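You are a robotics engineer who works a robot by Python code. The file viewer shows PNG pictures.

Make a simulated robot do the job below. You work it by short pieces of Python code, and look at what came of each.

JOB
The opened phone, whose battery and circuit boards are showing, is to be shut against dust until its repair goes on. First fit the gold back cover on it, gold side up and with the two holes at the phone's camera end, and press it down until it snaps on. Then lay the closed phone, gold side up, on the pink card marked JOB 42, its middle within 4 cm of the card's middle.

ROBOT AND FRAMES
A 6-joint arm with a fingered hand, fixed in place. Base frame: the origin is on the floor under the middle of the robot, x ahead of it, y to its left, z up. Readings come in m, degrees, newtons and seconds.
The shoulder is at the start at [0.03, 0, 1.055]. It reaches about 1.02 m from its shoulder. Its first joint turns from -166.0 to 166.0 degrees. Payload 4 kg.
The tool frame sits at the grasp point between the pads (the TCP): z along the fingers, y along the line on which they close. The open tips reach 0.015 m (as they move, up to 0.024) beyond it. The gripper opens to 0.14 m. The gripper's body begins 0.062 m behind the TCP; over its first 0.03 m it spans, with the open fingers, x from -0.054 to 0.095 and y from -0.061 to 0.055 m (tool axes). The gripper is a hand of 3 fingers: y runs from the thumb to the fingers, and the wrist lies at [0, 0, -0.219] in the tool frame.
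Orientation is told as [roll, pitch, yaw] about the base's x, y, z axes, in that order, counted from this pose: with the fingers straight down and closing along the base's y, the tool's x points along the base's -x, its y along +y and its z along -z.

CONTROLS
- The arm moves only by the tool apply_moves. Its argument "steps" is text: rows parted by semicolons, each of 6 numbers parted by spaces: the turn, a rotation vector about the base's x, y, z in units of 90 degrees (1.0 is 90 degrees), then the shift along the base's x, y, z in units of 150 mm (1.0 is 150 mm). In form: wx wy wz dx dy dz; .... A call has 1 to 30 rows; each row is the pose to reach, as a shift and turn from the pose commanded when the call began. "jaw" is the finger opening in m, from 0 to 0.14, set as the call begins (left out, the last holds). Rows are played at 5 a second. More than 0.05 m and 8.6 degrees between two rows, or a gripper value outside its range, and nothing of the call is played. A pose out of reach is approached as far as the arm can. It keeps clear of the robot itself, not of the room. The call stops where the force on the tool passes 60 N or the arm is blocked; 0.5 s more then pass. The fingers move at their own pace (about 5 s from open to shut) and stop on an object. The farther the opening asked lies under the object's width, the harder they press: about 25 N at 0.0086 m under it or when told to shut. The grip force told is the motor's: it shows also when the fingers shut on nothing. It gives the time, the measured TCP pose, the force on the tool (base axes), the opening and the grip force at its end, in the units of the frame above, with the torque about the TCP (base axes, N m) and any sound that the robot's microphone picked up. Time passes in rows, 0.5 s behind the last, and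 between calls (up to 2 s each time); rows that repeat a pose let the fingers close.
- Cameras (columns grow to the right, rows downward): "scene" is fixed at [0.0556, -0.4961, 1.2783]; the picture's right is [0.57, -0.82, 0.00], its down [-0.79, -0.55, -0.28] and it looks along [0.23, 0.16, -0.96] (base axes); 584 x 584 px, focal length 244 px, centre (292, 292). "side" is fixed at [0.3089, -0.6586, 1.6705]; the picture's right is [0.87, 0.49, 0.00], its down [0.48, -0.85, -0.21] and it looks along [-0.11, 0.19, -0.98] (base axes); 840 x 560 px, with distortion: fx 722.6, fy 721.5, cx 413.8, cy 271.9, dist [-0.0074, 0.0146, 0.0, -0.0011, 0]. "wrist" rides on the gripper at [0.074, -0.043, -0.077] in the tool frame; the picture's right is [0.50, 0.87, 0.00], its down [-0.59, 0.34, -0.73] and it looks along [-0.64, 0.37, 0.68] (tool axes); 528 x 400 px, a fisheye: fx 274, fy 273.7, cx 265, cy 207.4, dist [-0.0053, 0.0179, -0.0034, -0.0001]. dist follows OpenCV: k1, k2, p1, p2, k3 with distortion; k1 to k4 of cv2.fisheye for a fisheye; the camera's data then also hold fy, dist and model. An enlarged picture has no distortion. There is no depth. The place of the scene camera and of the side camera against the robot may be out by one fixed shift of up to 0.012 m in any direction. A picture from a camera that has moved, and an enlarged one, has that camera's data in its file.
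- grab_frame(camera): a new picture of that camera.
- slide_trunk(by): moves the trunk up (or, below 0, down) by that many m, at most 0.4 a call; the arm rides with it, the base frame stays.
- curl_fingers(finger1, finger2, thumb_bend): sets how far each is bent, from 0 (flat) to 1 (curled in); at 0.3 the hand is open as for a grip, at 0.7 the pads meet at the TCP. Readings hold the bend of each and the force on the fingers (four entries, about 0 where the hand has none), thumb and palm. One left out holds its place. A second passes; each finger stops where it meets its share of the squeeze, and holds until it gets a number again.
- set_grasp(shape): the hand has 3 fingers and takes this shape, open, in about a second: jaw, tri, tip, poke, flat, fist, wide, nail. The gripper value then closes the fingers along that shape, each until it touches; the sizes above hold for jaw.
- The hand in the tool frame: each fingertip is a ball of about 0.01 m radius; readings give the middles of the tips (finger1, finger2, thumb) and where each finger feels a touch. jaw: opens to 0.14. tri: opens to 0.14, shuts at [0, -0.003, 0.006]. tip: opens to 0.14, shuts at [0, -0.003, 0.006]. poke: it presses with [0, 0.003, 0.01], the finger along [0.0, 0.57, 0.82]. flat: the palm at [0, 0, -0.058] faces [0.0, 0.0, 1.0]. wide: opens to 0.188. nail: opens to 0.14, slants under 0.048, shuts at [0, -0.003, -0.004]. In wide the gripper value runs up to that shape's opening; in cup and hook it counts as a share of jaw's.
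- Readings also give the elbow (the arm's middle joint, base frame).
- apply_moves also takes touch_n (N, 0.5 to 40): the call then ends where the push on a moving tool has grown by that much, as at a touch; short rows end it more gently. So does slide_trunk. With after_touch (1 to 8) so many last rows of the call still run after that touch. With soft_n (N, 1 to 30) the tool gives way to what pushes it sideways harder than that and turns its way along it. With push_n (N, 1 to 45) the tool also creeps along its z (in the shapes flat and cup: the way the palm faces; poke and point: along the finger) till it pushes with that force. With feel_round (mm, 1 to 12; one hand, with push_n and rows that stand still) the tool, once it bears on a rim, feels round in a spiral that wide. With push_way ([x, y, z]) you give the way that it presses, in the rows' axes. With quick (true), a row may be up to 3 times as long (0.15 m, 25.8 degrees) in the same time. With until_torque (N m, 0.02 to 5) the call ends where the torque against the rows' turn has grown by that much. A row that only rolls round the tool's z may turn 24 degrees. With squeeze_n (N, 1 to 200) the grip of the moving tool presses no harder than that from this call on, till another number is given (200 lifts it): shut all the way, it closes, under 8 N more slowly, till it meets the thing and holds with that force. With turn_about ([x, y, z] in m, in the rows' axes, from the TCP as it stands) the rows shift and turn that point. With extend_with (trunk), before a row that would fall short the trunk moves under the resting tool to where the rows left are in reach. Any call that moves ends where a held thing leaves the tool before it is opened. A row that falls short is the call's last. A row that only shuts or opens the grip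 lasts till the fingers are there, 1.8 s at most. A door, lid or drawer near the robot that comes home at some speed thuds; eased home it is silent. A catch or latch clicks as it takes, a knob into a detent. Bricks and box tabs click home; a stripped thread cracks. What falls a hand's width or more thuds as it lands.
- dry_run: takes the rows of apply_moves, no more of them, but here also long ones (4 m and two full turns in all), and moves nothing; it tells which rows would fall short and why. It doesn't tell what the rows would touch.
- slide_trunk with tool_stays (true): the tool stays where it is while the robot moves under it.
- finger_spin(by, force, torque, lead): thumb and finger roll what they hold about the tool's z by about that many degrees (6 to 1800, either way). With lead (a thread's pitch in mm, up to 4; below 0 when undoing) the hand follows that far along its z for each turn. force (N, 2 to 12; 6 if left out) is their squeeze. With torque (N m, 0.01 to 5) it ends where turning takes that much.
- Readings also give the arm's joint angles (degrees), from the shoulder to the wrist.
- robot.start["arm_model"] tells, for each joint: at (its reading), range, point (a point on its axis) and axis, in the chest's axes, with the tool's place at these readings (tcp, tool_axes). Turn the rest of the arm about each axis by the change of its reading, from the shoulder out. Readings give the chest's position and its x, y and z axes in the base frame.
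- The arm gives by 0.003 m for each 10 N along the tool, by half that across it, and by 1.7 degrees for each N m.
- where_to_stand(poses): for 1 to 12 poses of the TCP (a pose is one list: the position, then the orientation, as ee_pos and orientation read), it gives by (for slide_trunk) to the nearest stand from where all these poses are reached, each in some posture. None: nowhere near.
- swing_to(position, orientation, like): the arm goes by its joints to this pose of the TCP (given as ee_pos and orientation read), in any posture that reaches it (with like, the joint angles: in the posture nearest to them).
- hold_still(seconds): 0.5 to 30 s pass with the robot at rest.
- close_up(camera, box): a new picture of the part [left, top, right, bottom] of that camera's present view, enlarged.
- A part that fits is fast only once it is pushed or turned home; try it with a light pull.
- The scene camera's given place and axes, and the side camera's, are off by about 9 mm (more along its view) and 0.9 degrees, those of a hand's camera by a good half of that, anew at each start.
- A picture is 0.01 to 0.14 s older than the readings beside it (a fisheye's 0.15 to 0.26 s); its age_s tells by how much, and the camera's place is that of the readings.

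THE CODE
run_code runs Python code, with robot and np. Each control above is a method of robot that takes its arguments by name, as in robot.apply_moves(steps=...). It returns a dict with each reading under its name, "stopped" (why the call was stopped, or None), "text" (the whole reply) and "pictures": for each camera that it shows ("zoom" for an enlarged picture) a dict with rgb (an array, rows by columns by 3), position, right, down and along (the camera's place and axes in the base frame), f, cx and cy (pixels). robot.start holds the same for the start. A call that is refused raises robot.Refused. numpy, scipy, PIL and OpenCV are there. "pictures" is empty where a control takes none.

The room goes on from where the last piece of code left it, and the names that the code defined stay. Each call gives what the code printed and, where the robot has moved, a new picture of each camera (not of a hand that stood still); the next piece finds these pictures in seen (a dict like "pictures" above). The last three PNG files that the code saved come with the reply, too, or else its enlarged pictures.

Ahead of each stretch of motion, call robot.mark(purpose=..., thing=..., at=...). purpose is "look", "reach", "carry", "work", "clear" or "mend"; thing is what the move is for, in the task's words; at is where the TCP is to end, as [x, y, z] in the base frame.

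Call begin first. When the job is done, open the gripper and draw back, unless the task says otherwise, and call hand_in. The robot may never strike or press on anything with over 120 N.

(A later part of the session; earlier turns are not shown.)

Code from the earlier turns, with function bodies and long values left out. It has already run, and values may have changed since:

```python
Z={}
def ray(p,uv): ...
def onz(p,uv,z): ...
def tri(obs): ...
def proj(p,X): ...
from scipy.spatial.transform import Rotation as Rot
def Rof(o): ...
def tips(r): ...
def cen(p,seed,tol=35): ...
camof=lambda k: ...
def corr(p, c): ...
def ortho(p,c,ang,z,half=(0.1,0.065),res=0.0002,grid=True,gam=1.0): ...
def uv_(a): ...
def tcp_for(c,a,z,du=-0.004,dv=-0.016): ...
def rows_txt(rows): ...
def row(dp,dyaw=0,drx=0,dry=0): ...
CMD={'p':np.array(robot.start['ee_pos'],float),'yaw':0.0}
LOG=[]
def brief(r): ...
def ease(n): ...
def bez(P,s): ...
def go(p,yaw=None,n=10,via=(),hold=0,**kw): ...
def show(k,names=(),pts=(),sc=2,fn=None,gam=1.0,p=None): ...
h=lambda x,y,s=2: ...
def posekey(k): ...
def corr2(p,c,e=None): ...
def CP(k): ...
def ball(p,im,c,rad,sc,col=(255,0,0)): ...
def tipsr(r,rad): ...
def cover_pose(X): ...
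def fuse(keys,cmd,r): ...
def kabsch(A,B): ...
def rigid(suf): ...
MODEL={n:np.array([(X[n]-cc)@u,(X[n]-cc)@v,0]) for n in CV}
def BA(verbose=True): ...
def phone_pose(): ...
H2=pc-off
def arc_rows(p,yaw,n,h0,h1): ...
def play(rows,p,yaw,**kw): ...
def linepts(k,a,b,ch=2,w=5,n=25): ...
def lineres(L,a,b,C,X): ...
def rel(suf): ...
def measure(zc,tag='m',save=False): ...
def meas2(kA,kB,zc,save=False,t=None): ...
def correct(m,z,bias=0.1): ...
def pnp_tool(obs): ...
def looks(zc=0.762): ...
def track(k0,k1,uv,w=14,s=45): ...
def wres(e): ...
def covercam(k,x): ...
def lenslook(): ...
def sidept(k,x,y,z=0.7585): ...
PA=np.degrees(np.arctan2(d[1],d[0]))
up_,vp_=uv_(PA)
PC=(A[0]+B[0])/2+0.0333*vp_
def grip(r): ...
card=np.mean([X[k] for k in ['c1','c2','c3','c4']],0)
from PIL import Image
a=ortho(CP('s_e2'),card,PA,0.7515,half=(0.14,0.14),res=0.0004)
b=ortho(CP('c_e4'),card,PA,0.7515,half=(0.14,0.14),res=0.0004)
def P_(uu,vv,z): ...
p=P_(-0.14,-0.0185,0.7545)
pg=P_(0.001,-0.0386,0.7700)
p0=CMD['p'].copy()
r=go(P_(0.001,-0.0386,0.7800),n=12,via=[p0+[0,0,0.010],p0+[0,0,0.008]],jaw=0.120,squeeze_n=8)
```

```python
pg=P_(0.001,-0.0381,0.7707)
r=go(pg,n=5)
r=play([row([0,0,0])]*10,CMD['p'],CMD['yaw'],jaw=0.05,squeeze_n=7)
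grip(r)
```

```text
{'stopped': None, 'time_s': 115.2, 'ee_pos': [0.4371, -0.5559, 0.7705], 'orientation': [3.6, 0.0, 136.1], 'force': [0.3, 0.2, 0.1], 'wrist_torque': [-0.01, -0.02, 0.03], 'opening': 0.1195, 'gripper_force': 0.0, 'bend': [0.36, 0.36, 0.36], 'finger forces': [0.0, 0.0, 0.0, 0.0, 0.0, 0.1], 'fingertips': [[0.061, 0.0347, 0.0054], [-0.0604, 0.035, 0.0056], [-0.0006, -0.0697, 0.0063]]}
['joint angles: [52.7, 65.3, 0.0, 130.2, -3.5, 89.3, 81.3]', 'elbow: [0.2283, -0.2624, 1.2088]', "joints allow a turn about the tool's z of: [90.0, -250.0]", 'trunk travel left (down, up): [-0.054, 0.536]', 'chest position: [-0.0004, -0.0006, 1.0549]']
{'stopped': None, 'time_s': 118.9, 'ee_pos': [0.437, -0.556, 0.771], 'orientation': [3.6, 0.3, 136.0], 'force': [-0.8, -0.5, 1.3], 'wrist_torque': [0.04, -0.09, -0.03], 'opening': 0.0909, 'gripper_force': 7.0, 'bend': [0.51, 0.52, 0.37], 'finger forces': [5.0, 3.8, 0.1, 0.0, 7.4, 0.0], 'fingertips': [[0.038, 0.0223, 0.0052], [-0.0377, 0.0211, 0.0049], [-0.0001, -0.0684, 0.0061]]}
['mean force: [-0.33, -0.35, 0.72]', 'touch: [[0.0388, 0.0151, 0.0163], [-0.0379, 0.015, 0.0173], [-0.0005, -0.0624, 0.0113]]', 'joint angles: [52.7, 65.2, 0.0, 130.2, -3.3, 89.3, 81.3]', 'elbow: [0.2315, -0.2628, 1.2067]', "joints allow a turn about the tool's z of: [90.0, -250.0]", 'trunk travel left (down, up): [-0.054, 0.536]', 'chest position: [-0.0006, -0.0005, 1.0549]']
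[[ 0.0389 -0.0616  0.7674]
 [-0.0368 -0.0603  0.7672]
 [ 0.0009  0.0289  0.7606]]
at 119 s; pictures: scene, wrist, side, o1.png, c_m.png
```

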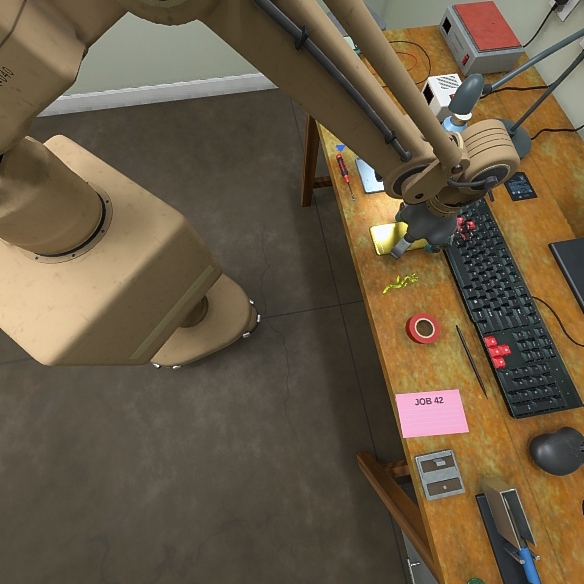

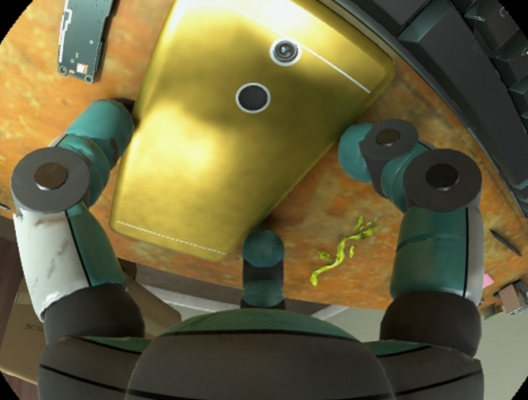

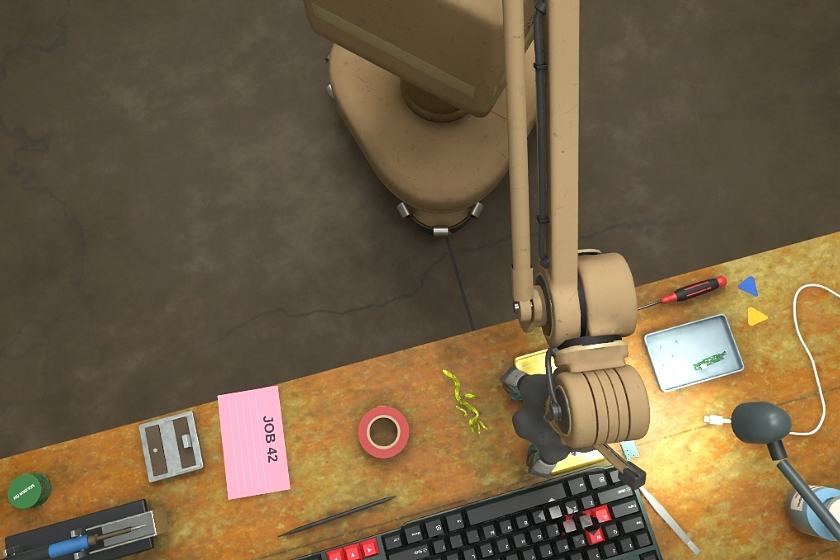

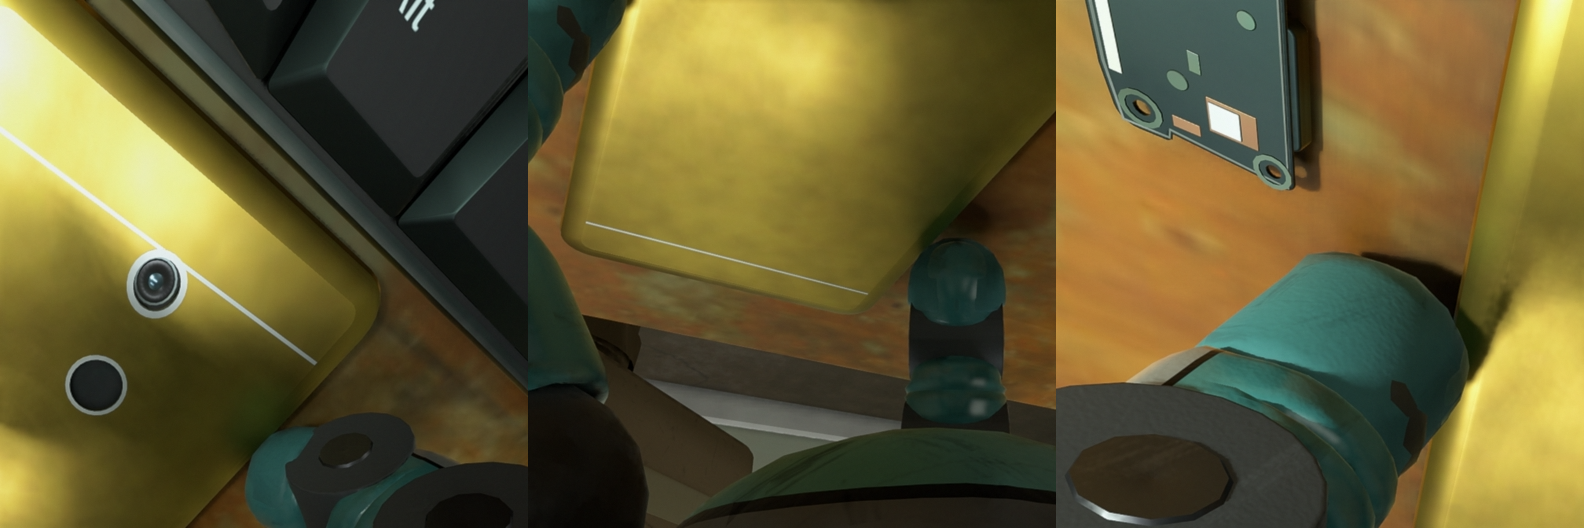

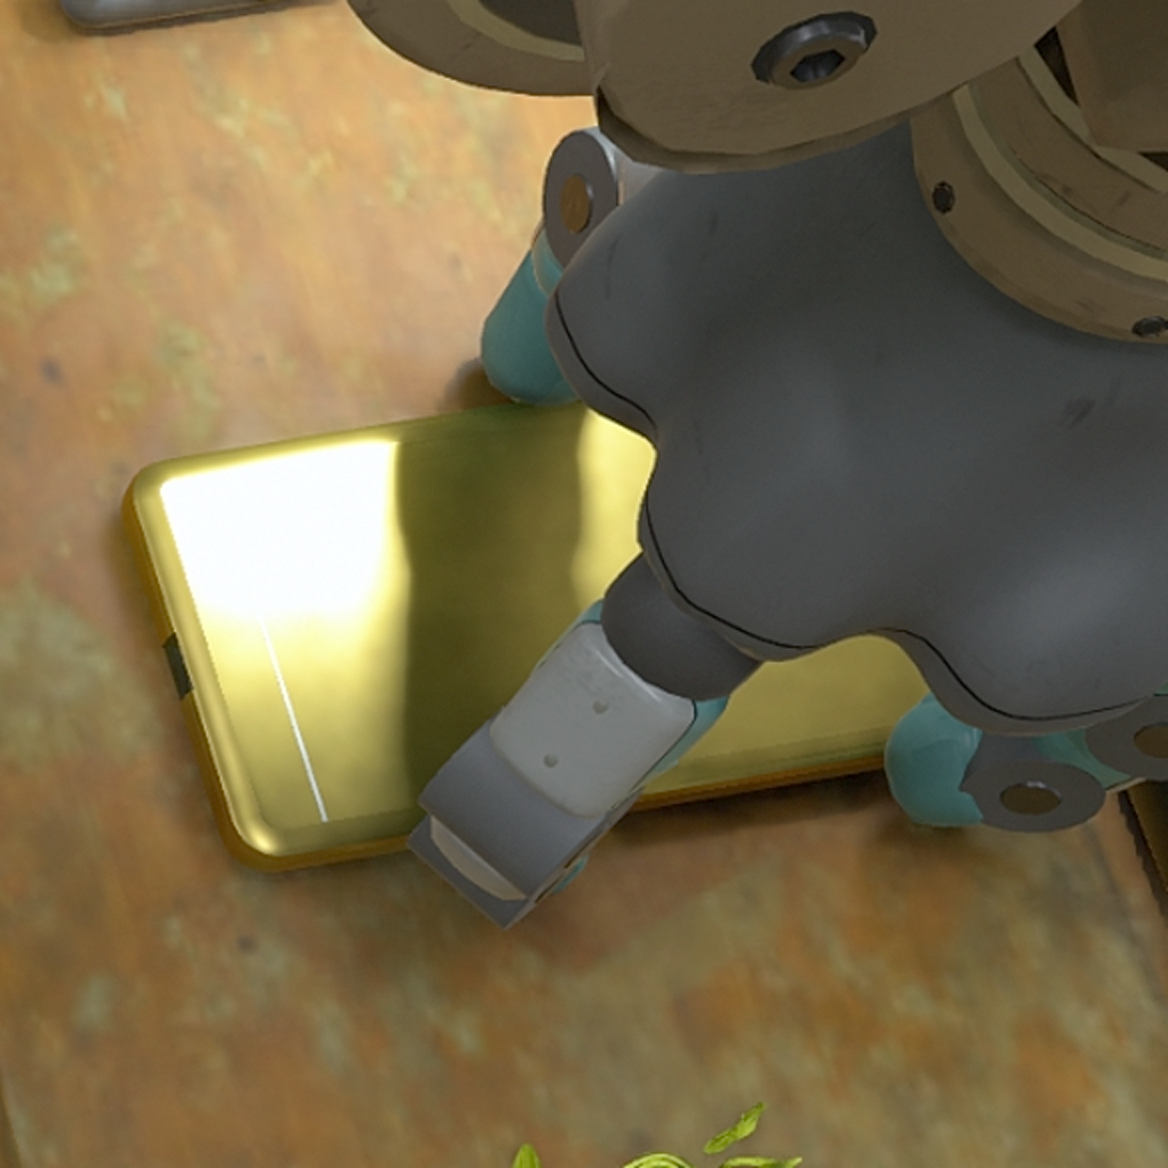

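```python
pd=CMD['p']-0.101*up_
robot.mark(purpose='work',thing='closed phone',at=[float(x) for x in pd])
r=go(pd,yaw=CMD['yaw']-1.0,n=16)
def edgeview(r=None,z=0.7555):
    if r is not None: print(np.array([((t-PC)@up_,(t-PC)@vp_,t[2]) for t in tips(r)]))
    Z['s_e1']=robot.close_up(camera='side',box=[460,255,640,435])['pictures']['zoom']
    Z['c_e3']=robot.close_up(camera='scene',box=[315,205,410,285])['pictures']['zoom']
    c=P_(-0.11,-0.02,z)
    a=ortho(CP('s_e1'),c,PA,z,half=(0.10,0.08),res=0.00025)
    b=ortho(CP('c_e3'),c,PA,z,half=(0.10,0.08),res=0.00025)
    Image.fromarray(np.hstack([a,b])).save('o1.png')
    show('c_e3',gam=0.7,fn='o2.png')
edgeview(r)
```

```text
{'stopped': None, 'time_s': 122.6, 'ee_pos': [0.3651, -0.4865, 0.7724], 'orientation': [3.5, 0.2, 134.8], 'force': [0.5, -1.1, 2.5], 'wrist_torque': [0.05, -0.18, -0.09], 'opening': 0.0901, 'gripper_force': 4.6, 'bend': [0.52, 0.52, 0.37], 'finger forces': [3.5, 2.7, 0.1, 0.1, 6.4, 0.0], 'fingertips': [[0.037, 0.0206, 0.005], [-0.0356, 0.0208, 0.0045], [-0.0001, -0.067, 0.0051]]}
['touch: [[0.0379, 0.0155, 0.0165], [-0.0369, 0.0133, 0.0171], [0.0001, -0.0619, 0.0115]]', 'joint angles: [54.2, 54.4, 0.0, 145.2, -3.4, 89.3, 81.0]', 'elbow: [0.2002, -0.2399, 1.2648]', "joints allow a turn about the tool's z of: [90.0, -250.0]", 'trunk travel left (down, up): [-0.054, 0.536]', 'chest position: [-0.0005, -0.0005, 1.0549]']
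[[-0.0625 -0.0605  0.7688]
 [-0.1351 -0.0591  0.7691]
 [-0.0977  0.0277  0.7632]]
at 123 s; pictures: scene, wrist, side, o1.png, o2.png
```

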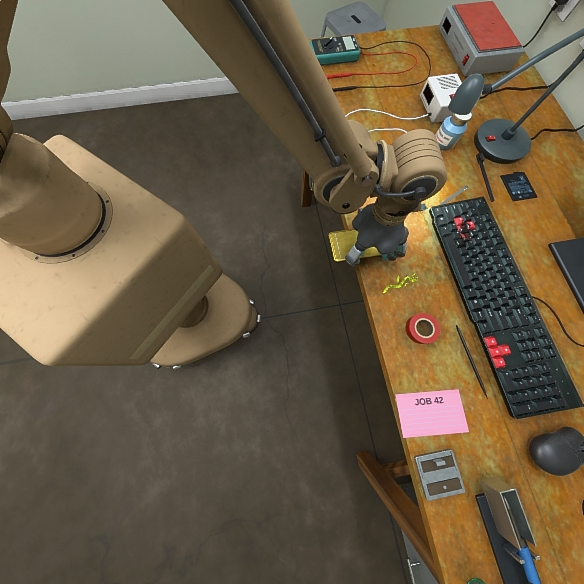

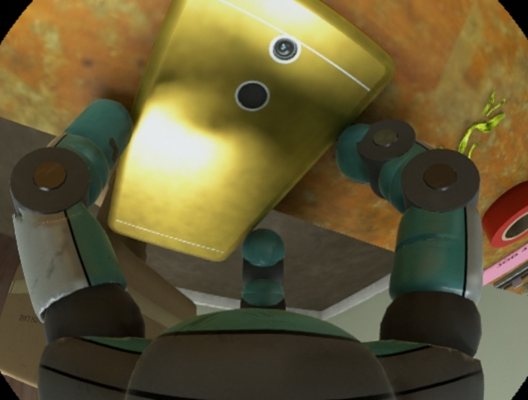

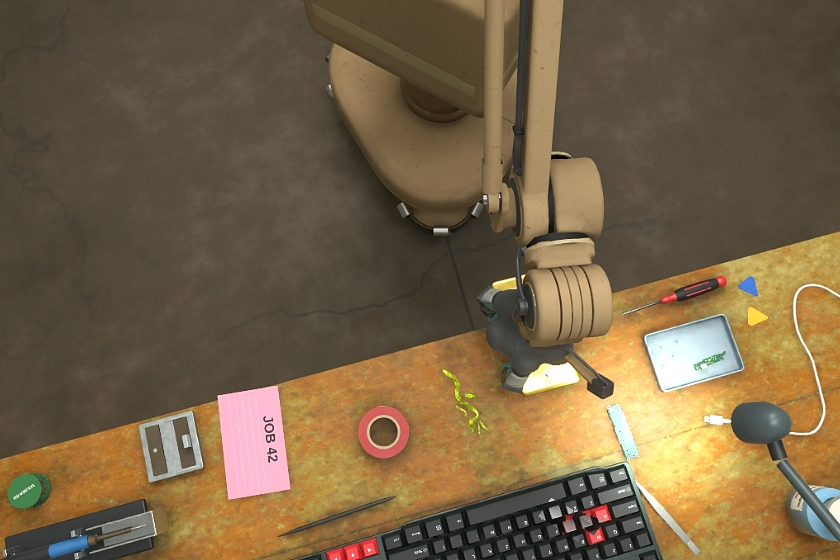

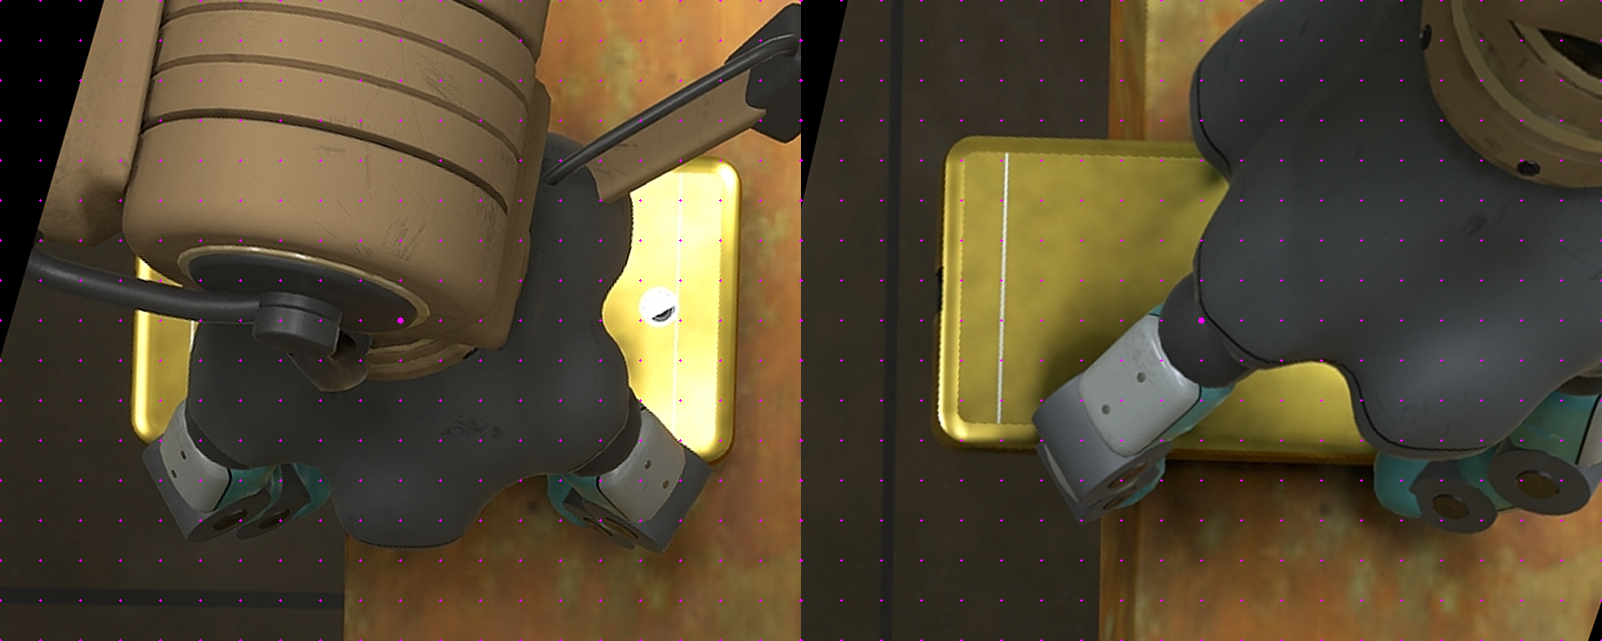

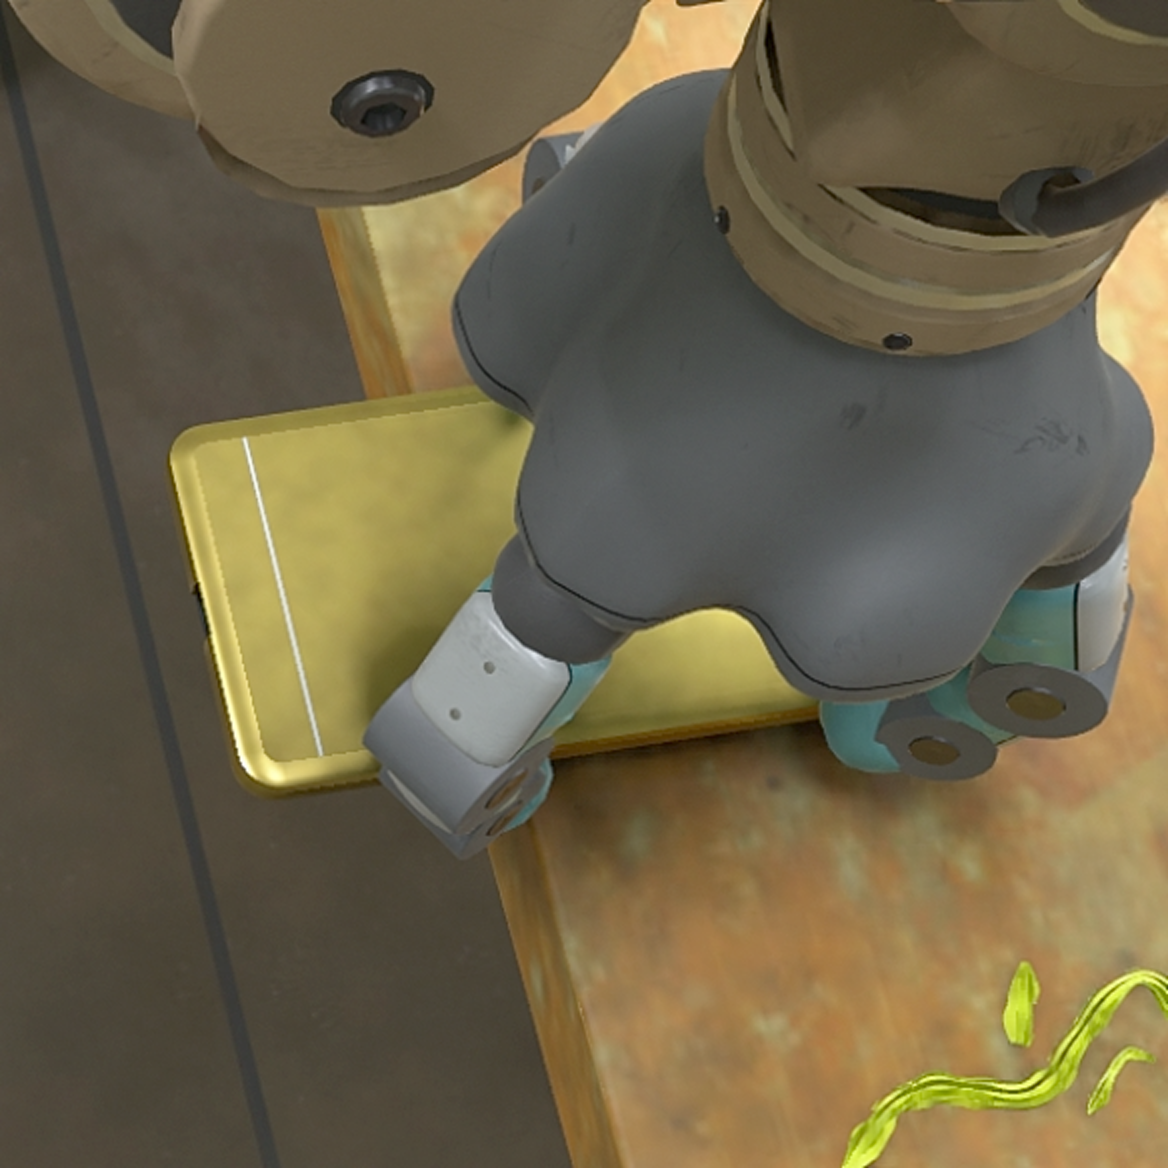

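```python
CMD['o']=np.array([3.6,0.0,135.1])
def rows6(p,o,n,via=(),t0=0.0,t1=1.0):
    o=np.array(o,float);Rs=Rof(CMD['o']);rows=[]
    for i,s in enumerate(ease(n)):
        t=np.clip(((i+1)/n-t0)/(t1-t0),0,1);w=0.5-0.5*np.cos(np.pi*t)
        rv=np.degrees(Rot.from_matrix(Rof(CMD['o']+(o-CMD['o'])*w)@Rs.T).as_rotvec())
        rows.append(list(rv/90)+list((bez([CMD['p'],*via,p],s)-CMD['p'])/0.15))
    return rows
def go6(p,o=None,n=10,via=(),t0=0.0,t1=1.0,hold=0,**kw):
    o=CMD['o'] if o is None else np.array(o,float)
    rows=rows6(p,o,n,via,t0,t1);rows+=[rows[-1]]*hold
    r=robot.apply_moves(steps=rows_txt(rows),**kw);LOG.append(r)
    CMD['p']=np.array(p,float);CMD['o']=o.copy()
    if r['stopped']:
        CMD['p']=np.array(r['ee_pos'],float);m=np.array(r['orientation'],float);m[2]=o[2]+(m[2]-o[2]+180)%360-180;CMD['o']=m
    brief(r);return r
OG=np.array([-12.5,0,224.5])
ph=P_(-0.1617,-0.0145,0.7880)
p0=CMD['p'].copy();via=[p0+[0,0,0.028],p0+[0,0,0.028],ph+[0,0,0.008]]
print(robot.dry_run(steps=rows_txt(rows6(ph,OG,24,via,0.18)+rows6(ph-[0,0,0.026],OG,1)))['text'])
robot.mark(purpose='reach',thing='closed phone',at=[float(x) for x in ph-[0,0,0.0234]])
r=robot.curl_fingers(finger1=0.42,finger2=0.42,thumb_bend=0.335);LOG.append(r);brief(r)
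edgeview(r)
```

```text
every row is in reach
fingertips at the last pose, as now bent (base frame): [[0.377, -0.414, 0.754], [0.325, -0.465, 0.754], [0.29, -0.378, 0.773]]
{'stopped': None, 'time_s': 123.9, 'ee_pos': [0.3648, -0.4864, 0.772], 'orientation': [3.8, 0.2, 135.0], 'force': [0.3, -0.5, 0.6], 'wrist_torque': [0.01, 0.02, 0.01], 'opening': 0.099, 'gripper_force': 0.0, 'bend': [0.45, 0.45, 0.33], 'finger forces': [0.0, 0.0, 0.1, 0.0, 0.1, 0.0], 'fingertips': [[0.0476, 0.0279, 0.0072], [-0.0465, 0.0272, 0.0065], [0.0001, -0.076, 0.0047]]}
['mean force: [0.5, -0.06, 0.97]', 'joint angles: [54.1, 54.4, 0.0, 145.2, -3.7, 89.3, 81.0]', 'elbow: [0.2019, -0.2396, 1.2665]', 'trunk travel left (down, up): [-0.054, 0.536]', 'chest position: [-0.0005, -0.0005, 1.0549]']
[[-0.0523 -0.0682  0.7668]
 [-0.1463 -0.0657  0.7672]
 [-0.0979  0.0365  0.7623]]
at 124 s; pictures: scene, wrist, side, o1.png, o2.png
```

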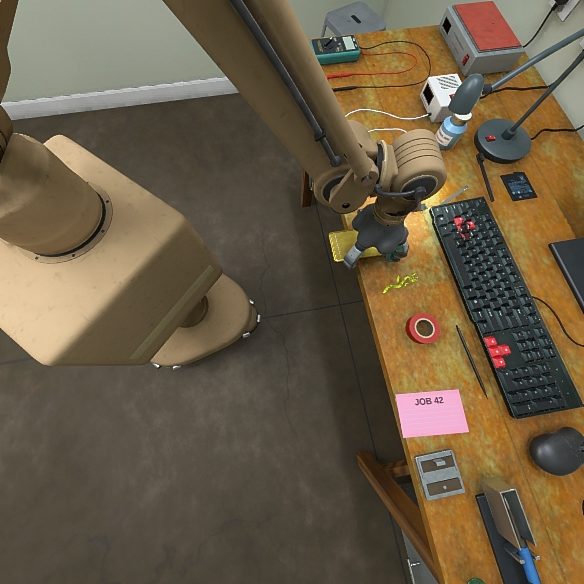

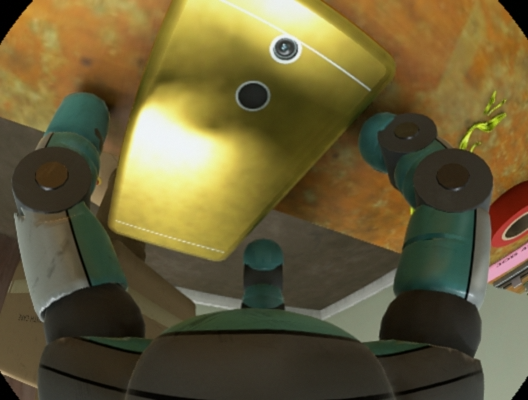

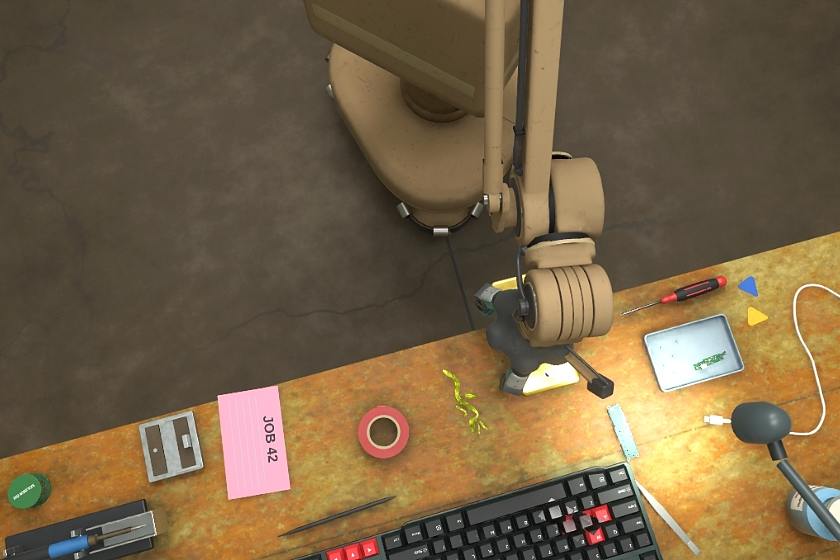

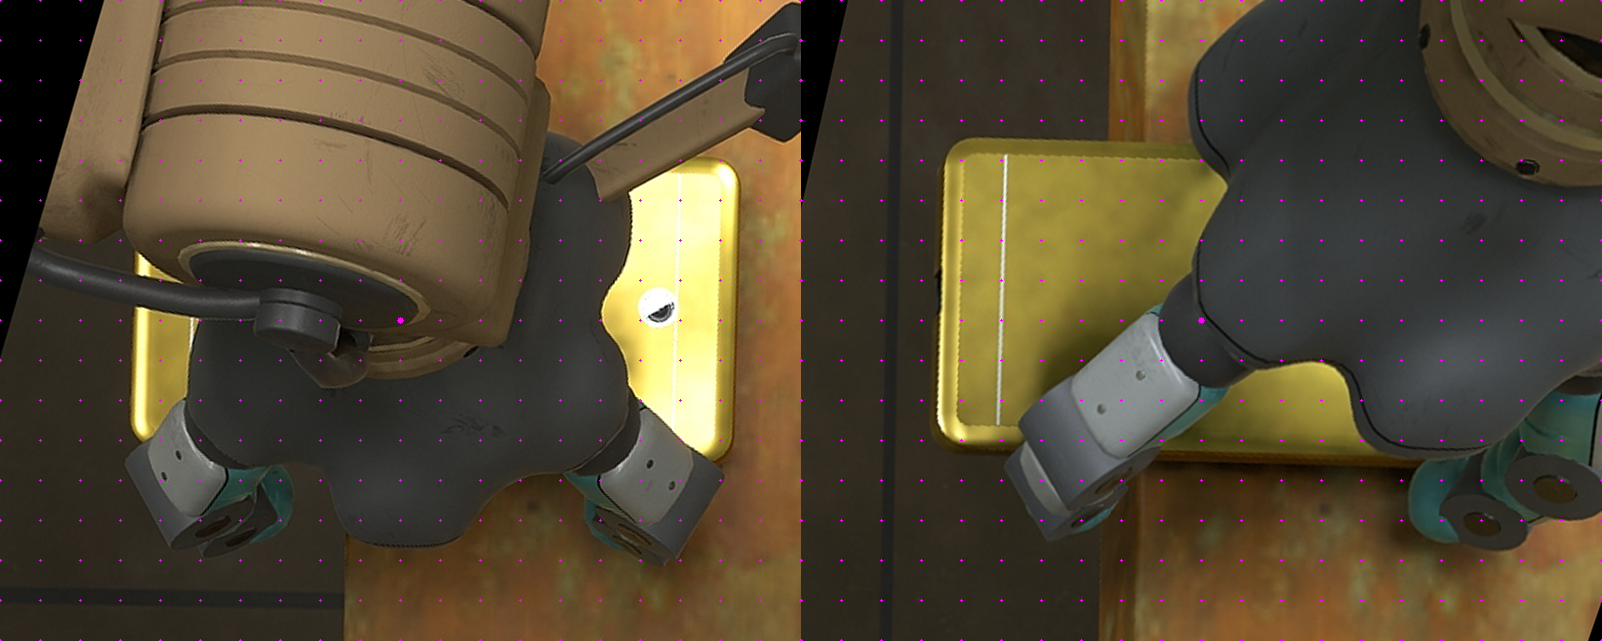

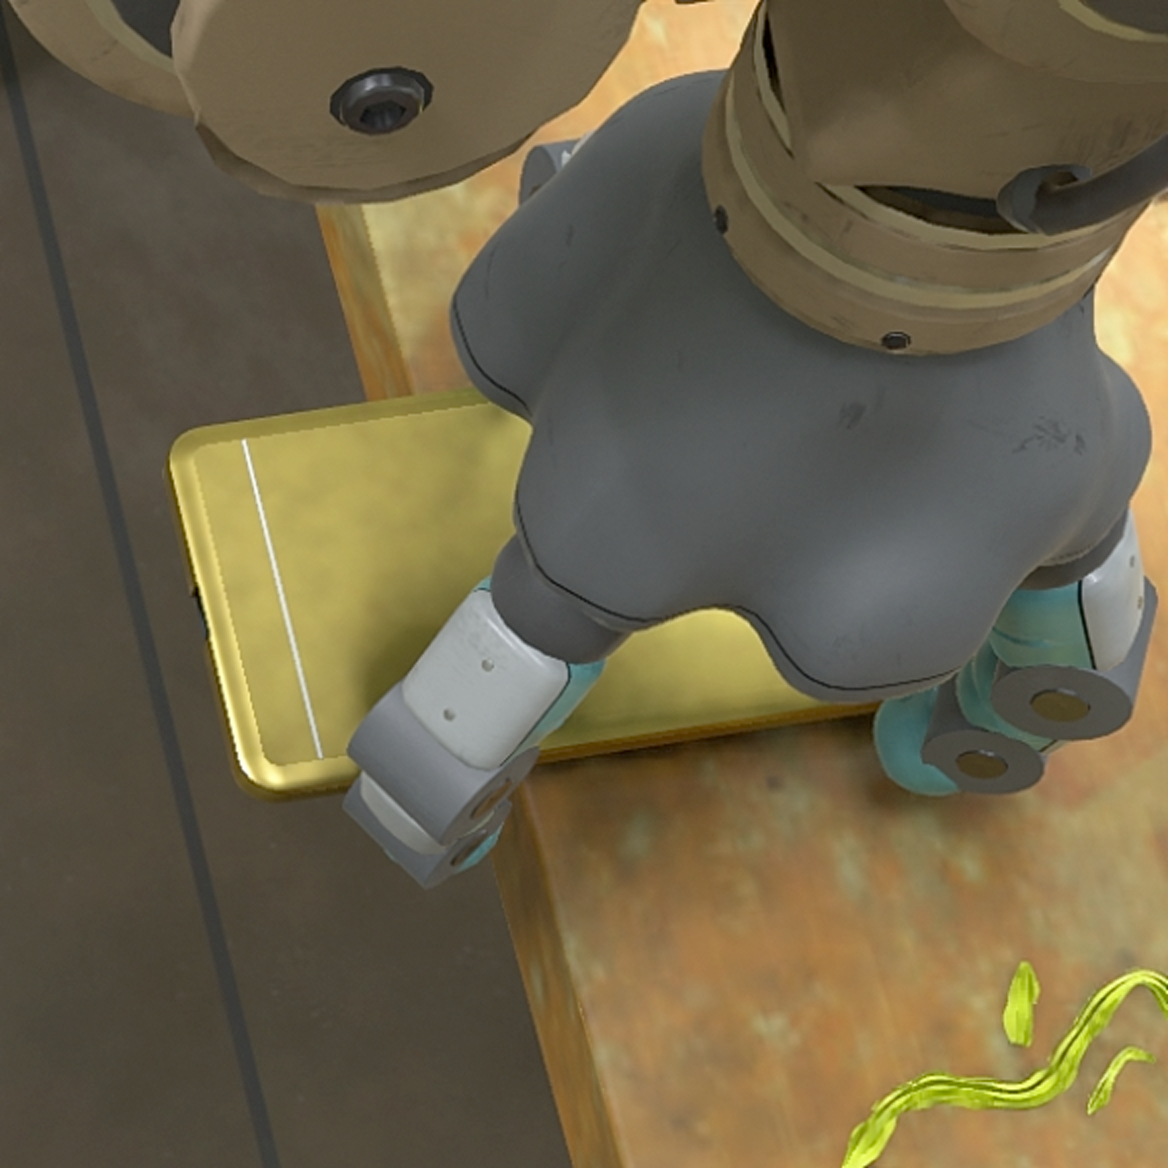

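```python
PHC=P_(-0.1012,-0.0165,0.7587);PHA=PA-1.4
uh=np.array([np.cos(np.radians(PHA)),np.sin(np.radians(PHA)),0]);vh=np.array([-uh[1],uh[0],0])
def tipsT(rf,rt): return np.array([[rf*.866,rf*.5,0.006],[-rf*.866,rf*.5,0.006],[0,-rt,0.006]])
def clear(rows,T):
    out=[]
    for w in rows:
        R=Rot.from_rotvec(np.radians(np.array(w[:3])*90)).as_matrix()@Rof(CMD['o']);p=CMD['p']+np.array(w[3:])*0.15
        Q=p+T@R.T-PHC
        d=np.c_[np.abs(Q@uh)-0.0755,np.abs(Q@vh)-0.0383,Q[:,2]].clip(0)
        out.append(np.linalg.norm(d,axis=1))
    return np.array(out)*1000
ph=P_(-0.1617,-0.0150,0.7880);OG=np.array([-12.5,0,224.6])
p0=CMD['p'].copy();via=[p0+[0,0,0.034],p0+[0,0,0.028],ph+[0,0,0.008]]
rows=rows6(ph,OG,24,via,0.2);c=clear(rows,tipsT(0.059,0.075));print(c.round(1).T)
if c[:,:2].min()>12 and c[:,2].min()>12 and c[6:].min()>15:
    r=go6(ph,OG,24,via,0.2)
    edgeview(r)
```

```text
[[15.2 16.2 17.9 20.3 23.2 25.8 27.9 29.4 30.7 31.7 32.  31.7 30.8 29.6 28.  26.3 24.6 22.9 21.5 21.1 21.1 21.2 21.3 21.3]
 [15.9 16.9 18.5 20.9 23.7 27.  30.4 33.7 36.5 38.8 40.5 41.3 41.3 40.5 39.  36.8 34.2 31.5 28.7 26.2 24.1 22.6 21.6 21.3]
 [14.7 15.  15.9 17.4 19.6 22.4 25.6 28.7 31.5 33.9 35.6 36.6 37.2 37.9 42.5 49.6 56.8 62.7 67.  69.6 71.  71.5 71.6 71.5]]
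{'stopped': None, 'time_s': 129.0, 'ee_pos': [0.3367, -0.4275, 0.7891], 'orientation': [-12.5, 0.3, -135.7], 'force': [0.1, -0.1, 0.4], 'wrist_torque': [0.01, -0.02, -0.01], 'opening': 0.102, 'gripper_force': 0.0, 'bend': [0.42, 0.42, 0.34], 'finger forces': [0.1, 0.1, 0.2, 0.0, 0.1, 0.0], 'fingertips': [[0.0518, 0.0308, 0.005], [-0.051, 0.0304, 0.0064], [0.0004, -0.0751, 0.005]]}
['joint angles: [53.7, 51.5, 0.0, 146.0, -1.5, 102.4, -8.2]', 'elbow: [0.2005, -0.2273, 1.2797]', "joints allow a turn about the tool's z of: [180.0, -160.0]", 'trunk travel left (down, up): [-0.054, 0.536]', 'chest position: [-0.0005, -0.0005, 1.0549]']
[[-0.13    0.0348  0.7778]
 [-0.1337 -0.0679  0.776 ]
 [-0.2348 -0.0135  0.8005]]
at 129 s; pictures: scene, wrist, side, o1.png, o2.png
```

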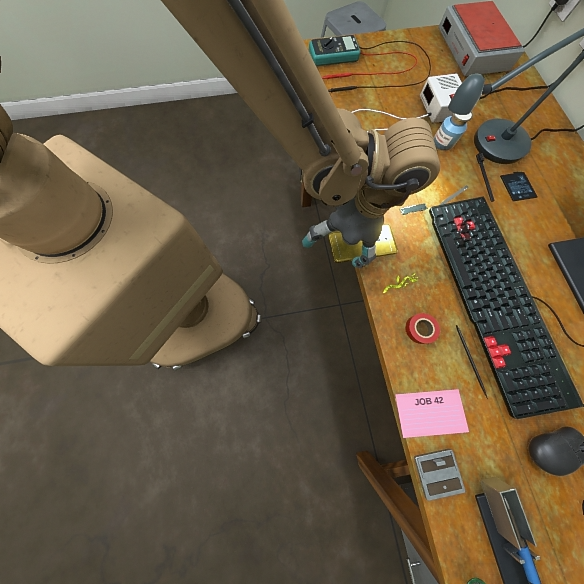

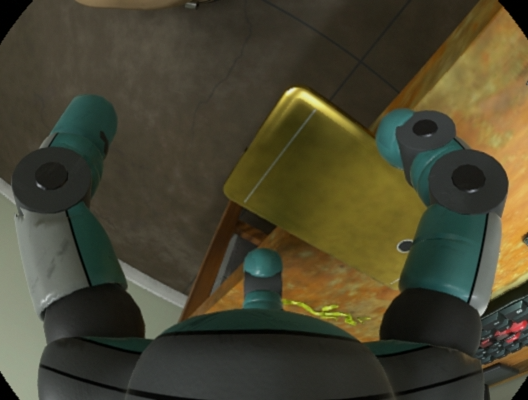

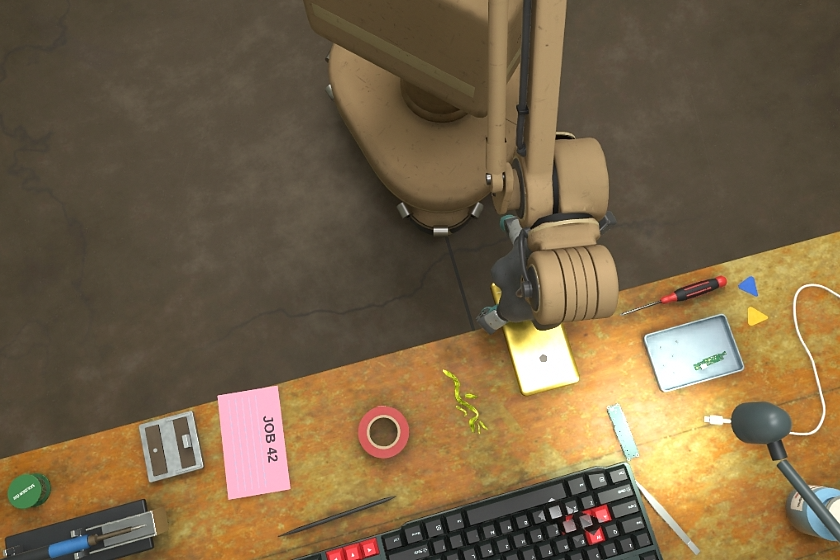

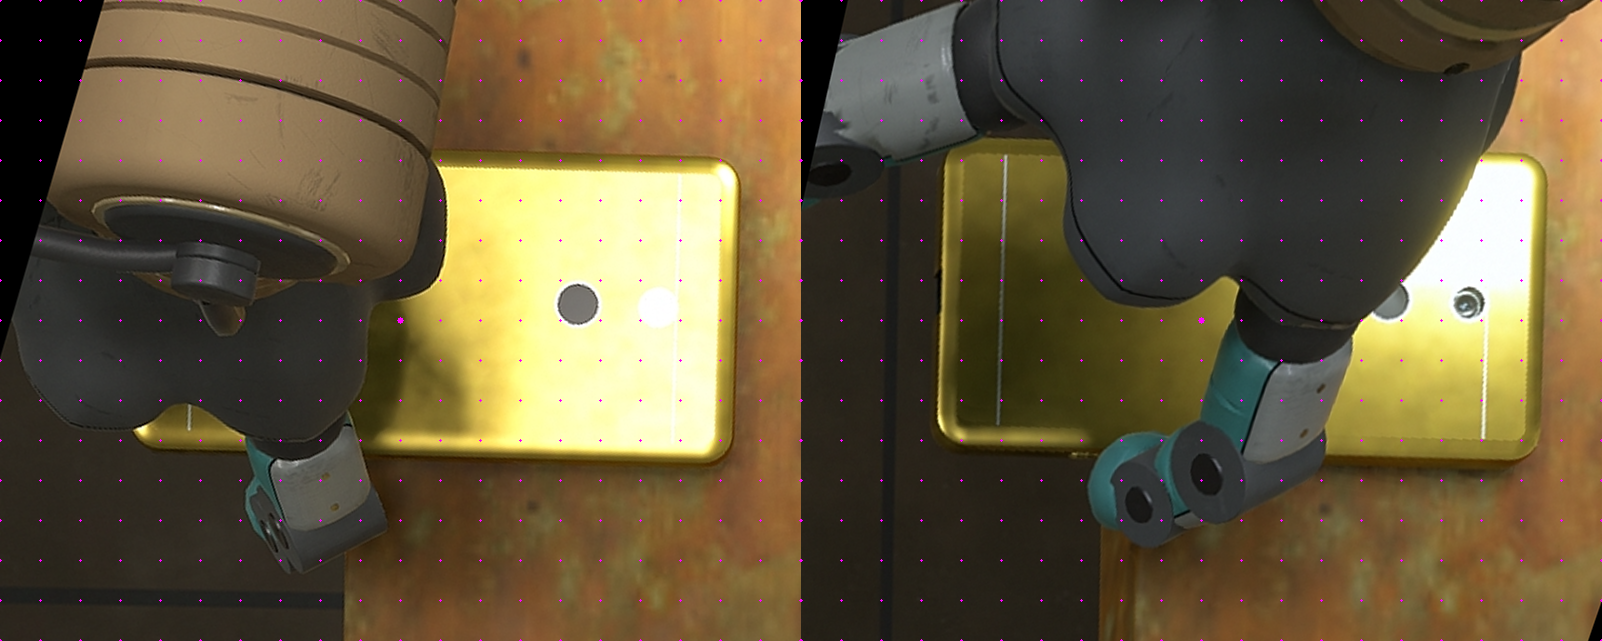

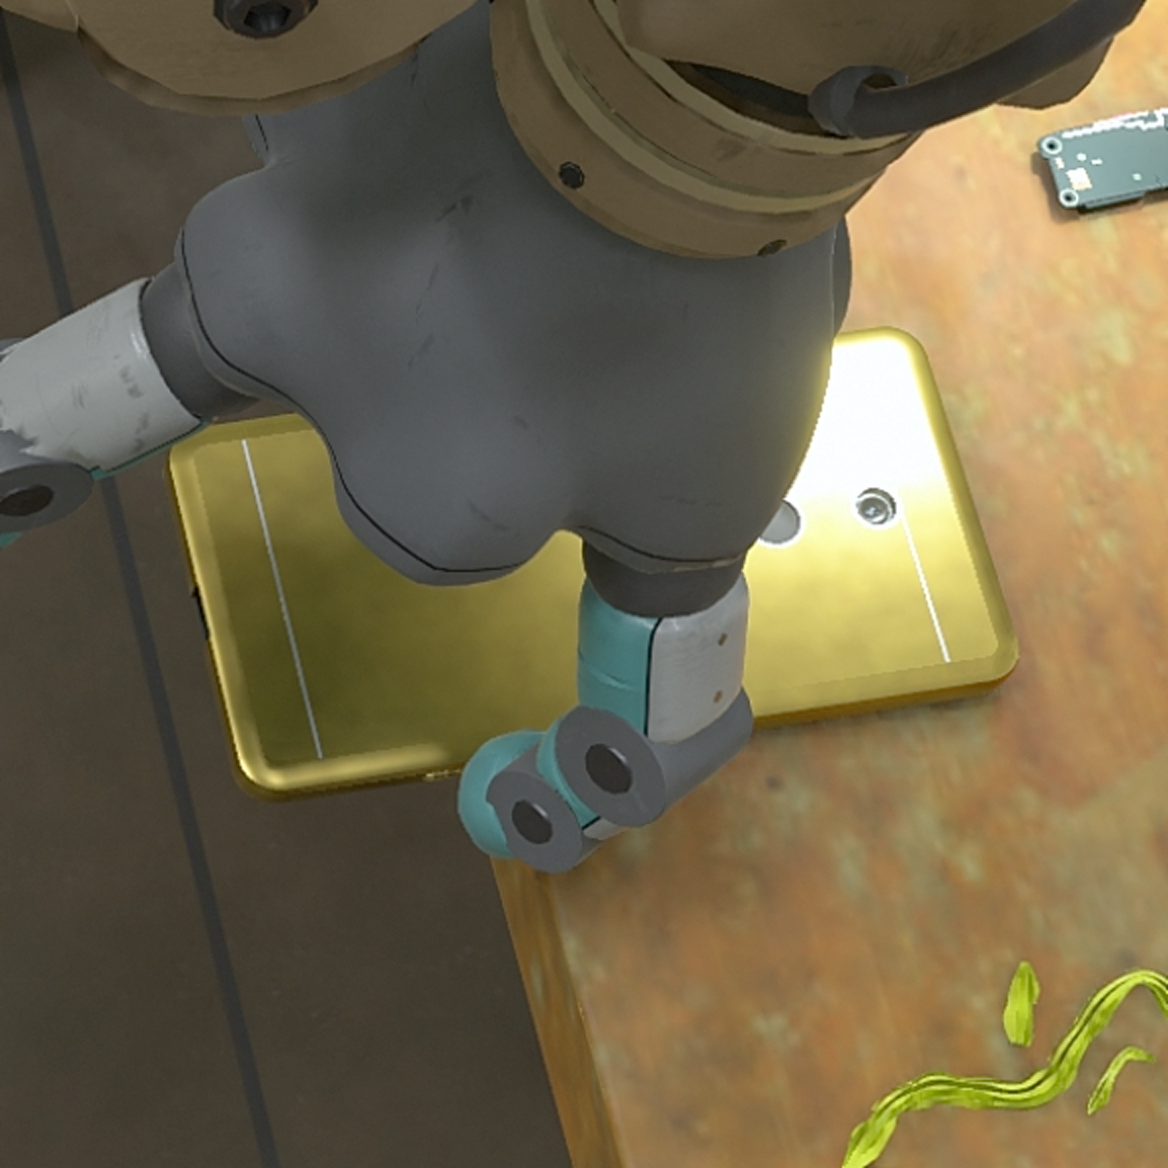

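```python
_R=Rof([0,0,139.15]);_p0=CP('wrist3')
def camT(k):
    q=dict(Z[k]);q['position']=_R.T@(_p0['position']-H2)
    for a in ['right','down','along']:q[a]=_R.T@_p0[a]
    return q
Z['wrist10']=robot.grab_frame(camera='wrist')['pictures']['wrist']
Z['w_g1']=robot.close_up(camera='wrist',box=[205,75,345,215])['pictures']['zoom']
Z['w_g2']=robot.close_up(camera='wrist',box=[340,200,440,300])['pictures']['zoom']
Z['w_g3']=robot.close_up(camera='wrist',box=[220,200,320,300])['pictures']['zoom']
print([ (np.array(Z[k]['along']).round(3),Z[k]['f'],Z[k]['cx'],Z[k]['cy'],Z[k]['rgb'].shape) for k in ('wrist10','w_g1','w_g2')])
def phT(p=None,o=None):
    p=CMD['p'] if p is None else p;o=CMD['o'] if o is None else o
    R=Rof(o);return R.T@np.c_[uh,vh,[0,0,1]],R.T@(PHC-p)
Rm,tm=phT();print(tm)
for k in ('w_g1','w_g2'):
    show(k,pts=[Rm@MODEL[n]+tm for n in ('l2a','l2b','hole','l1b')],p=camT(k),gam=0.7)
show('w_g3',p=camT('w_g3'),gam=0.7)
```

```text
[(array([-0.305, -0.593, -0.745]), 274.0, 265.0, 207.4, (400, 528, 3)), (array([-0.305, -0.593, -0.745]), 924.1, 224.5, 501.3, (528, 528, 3)), (array([-0.305, -0.593, -0.745]), 1063.2, -298.7, 61.6, (528, 528, 3))]
[0.     0.0654 0.0155]
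w_g1  [411.795  168.6581]
w_g1  [155.4626 491.5782]
w_g1  [744.6514 662.4182]
w_g1  [683.4256 800.1674]
w_g2  [ -83.2125 -321.1127]
w_g2  [-378.1293   50.4149]
w_g2  [299.747  246.9705]
w_g2  [229.3053 405.4544]
at 129 s; pictures: w_g1.png, w_g2.png, w_g3.png
```

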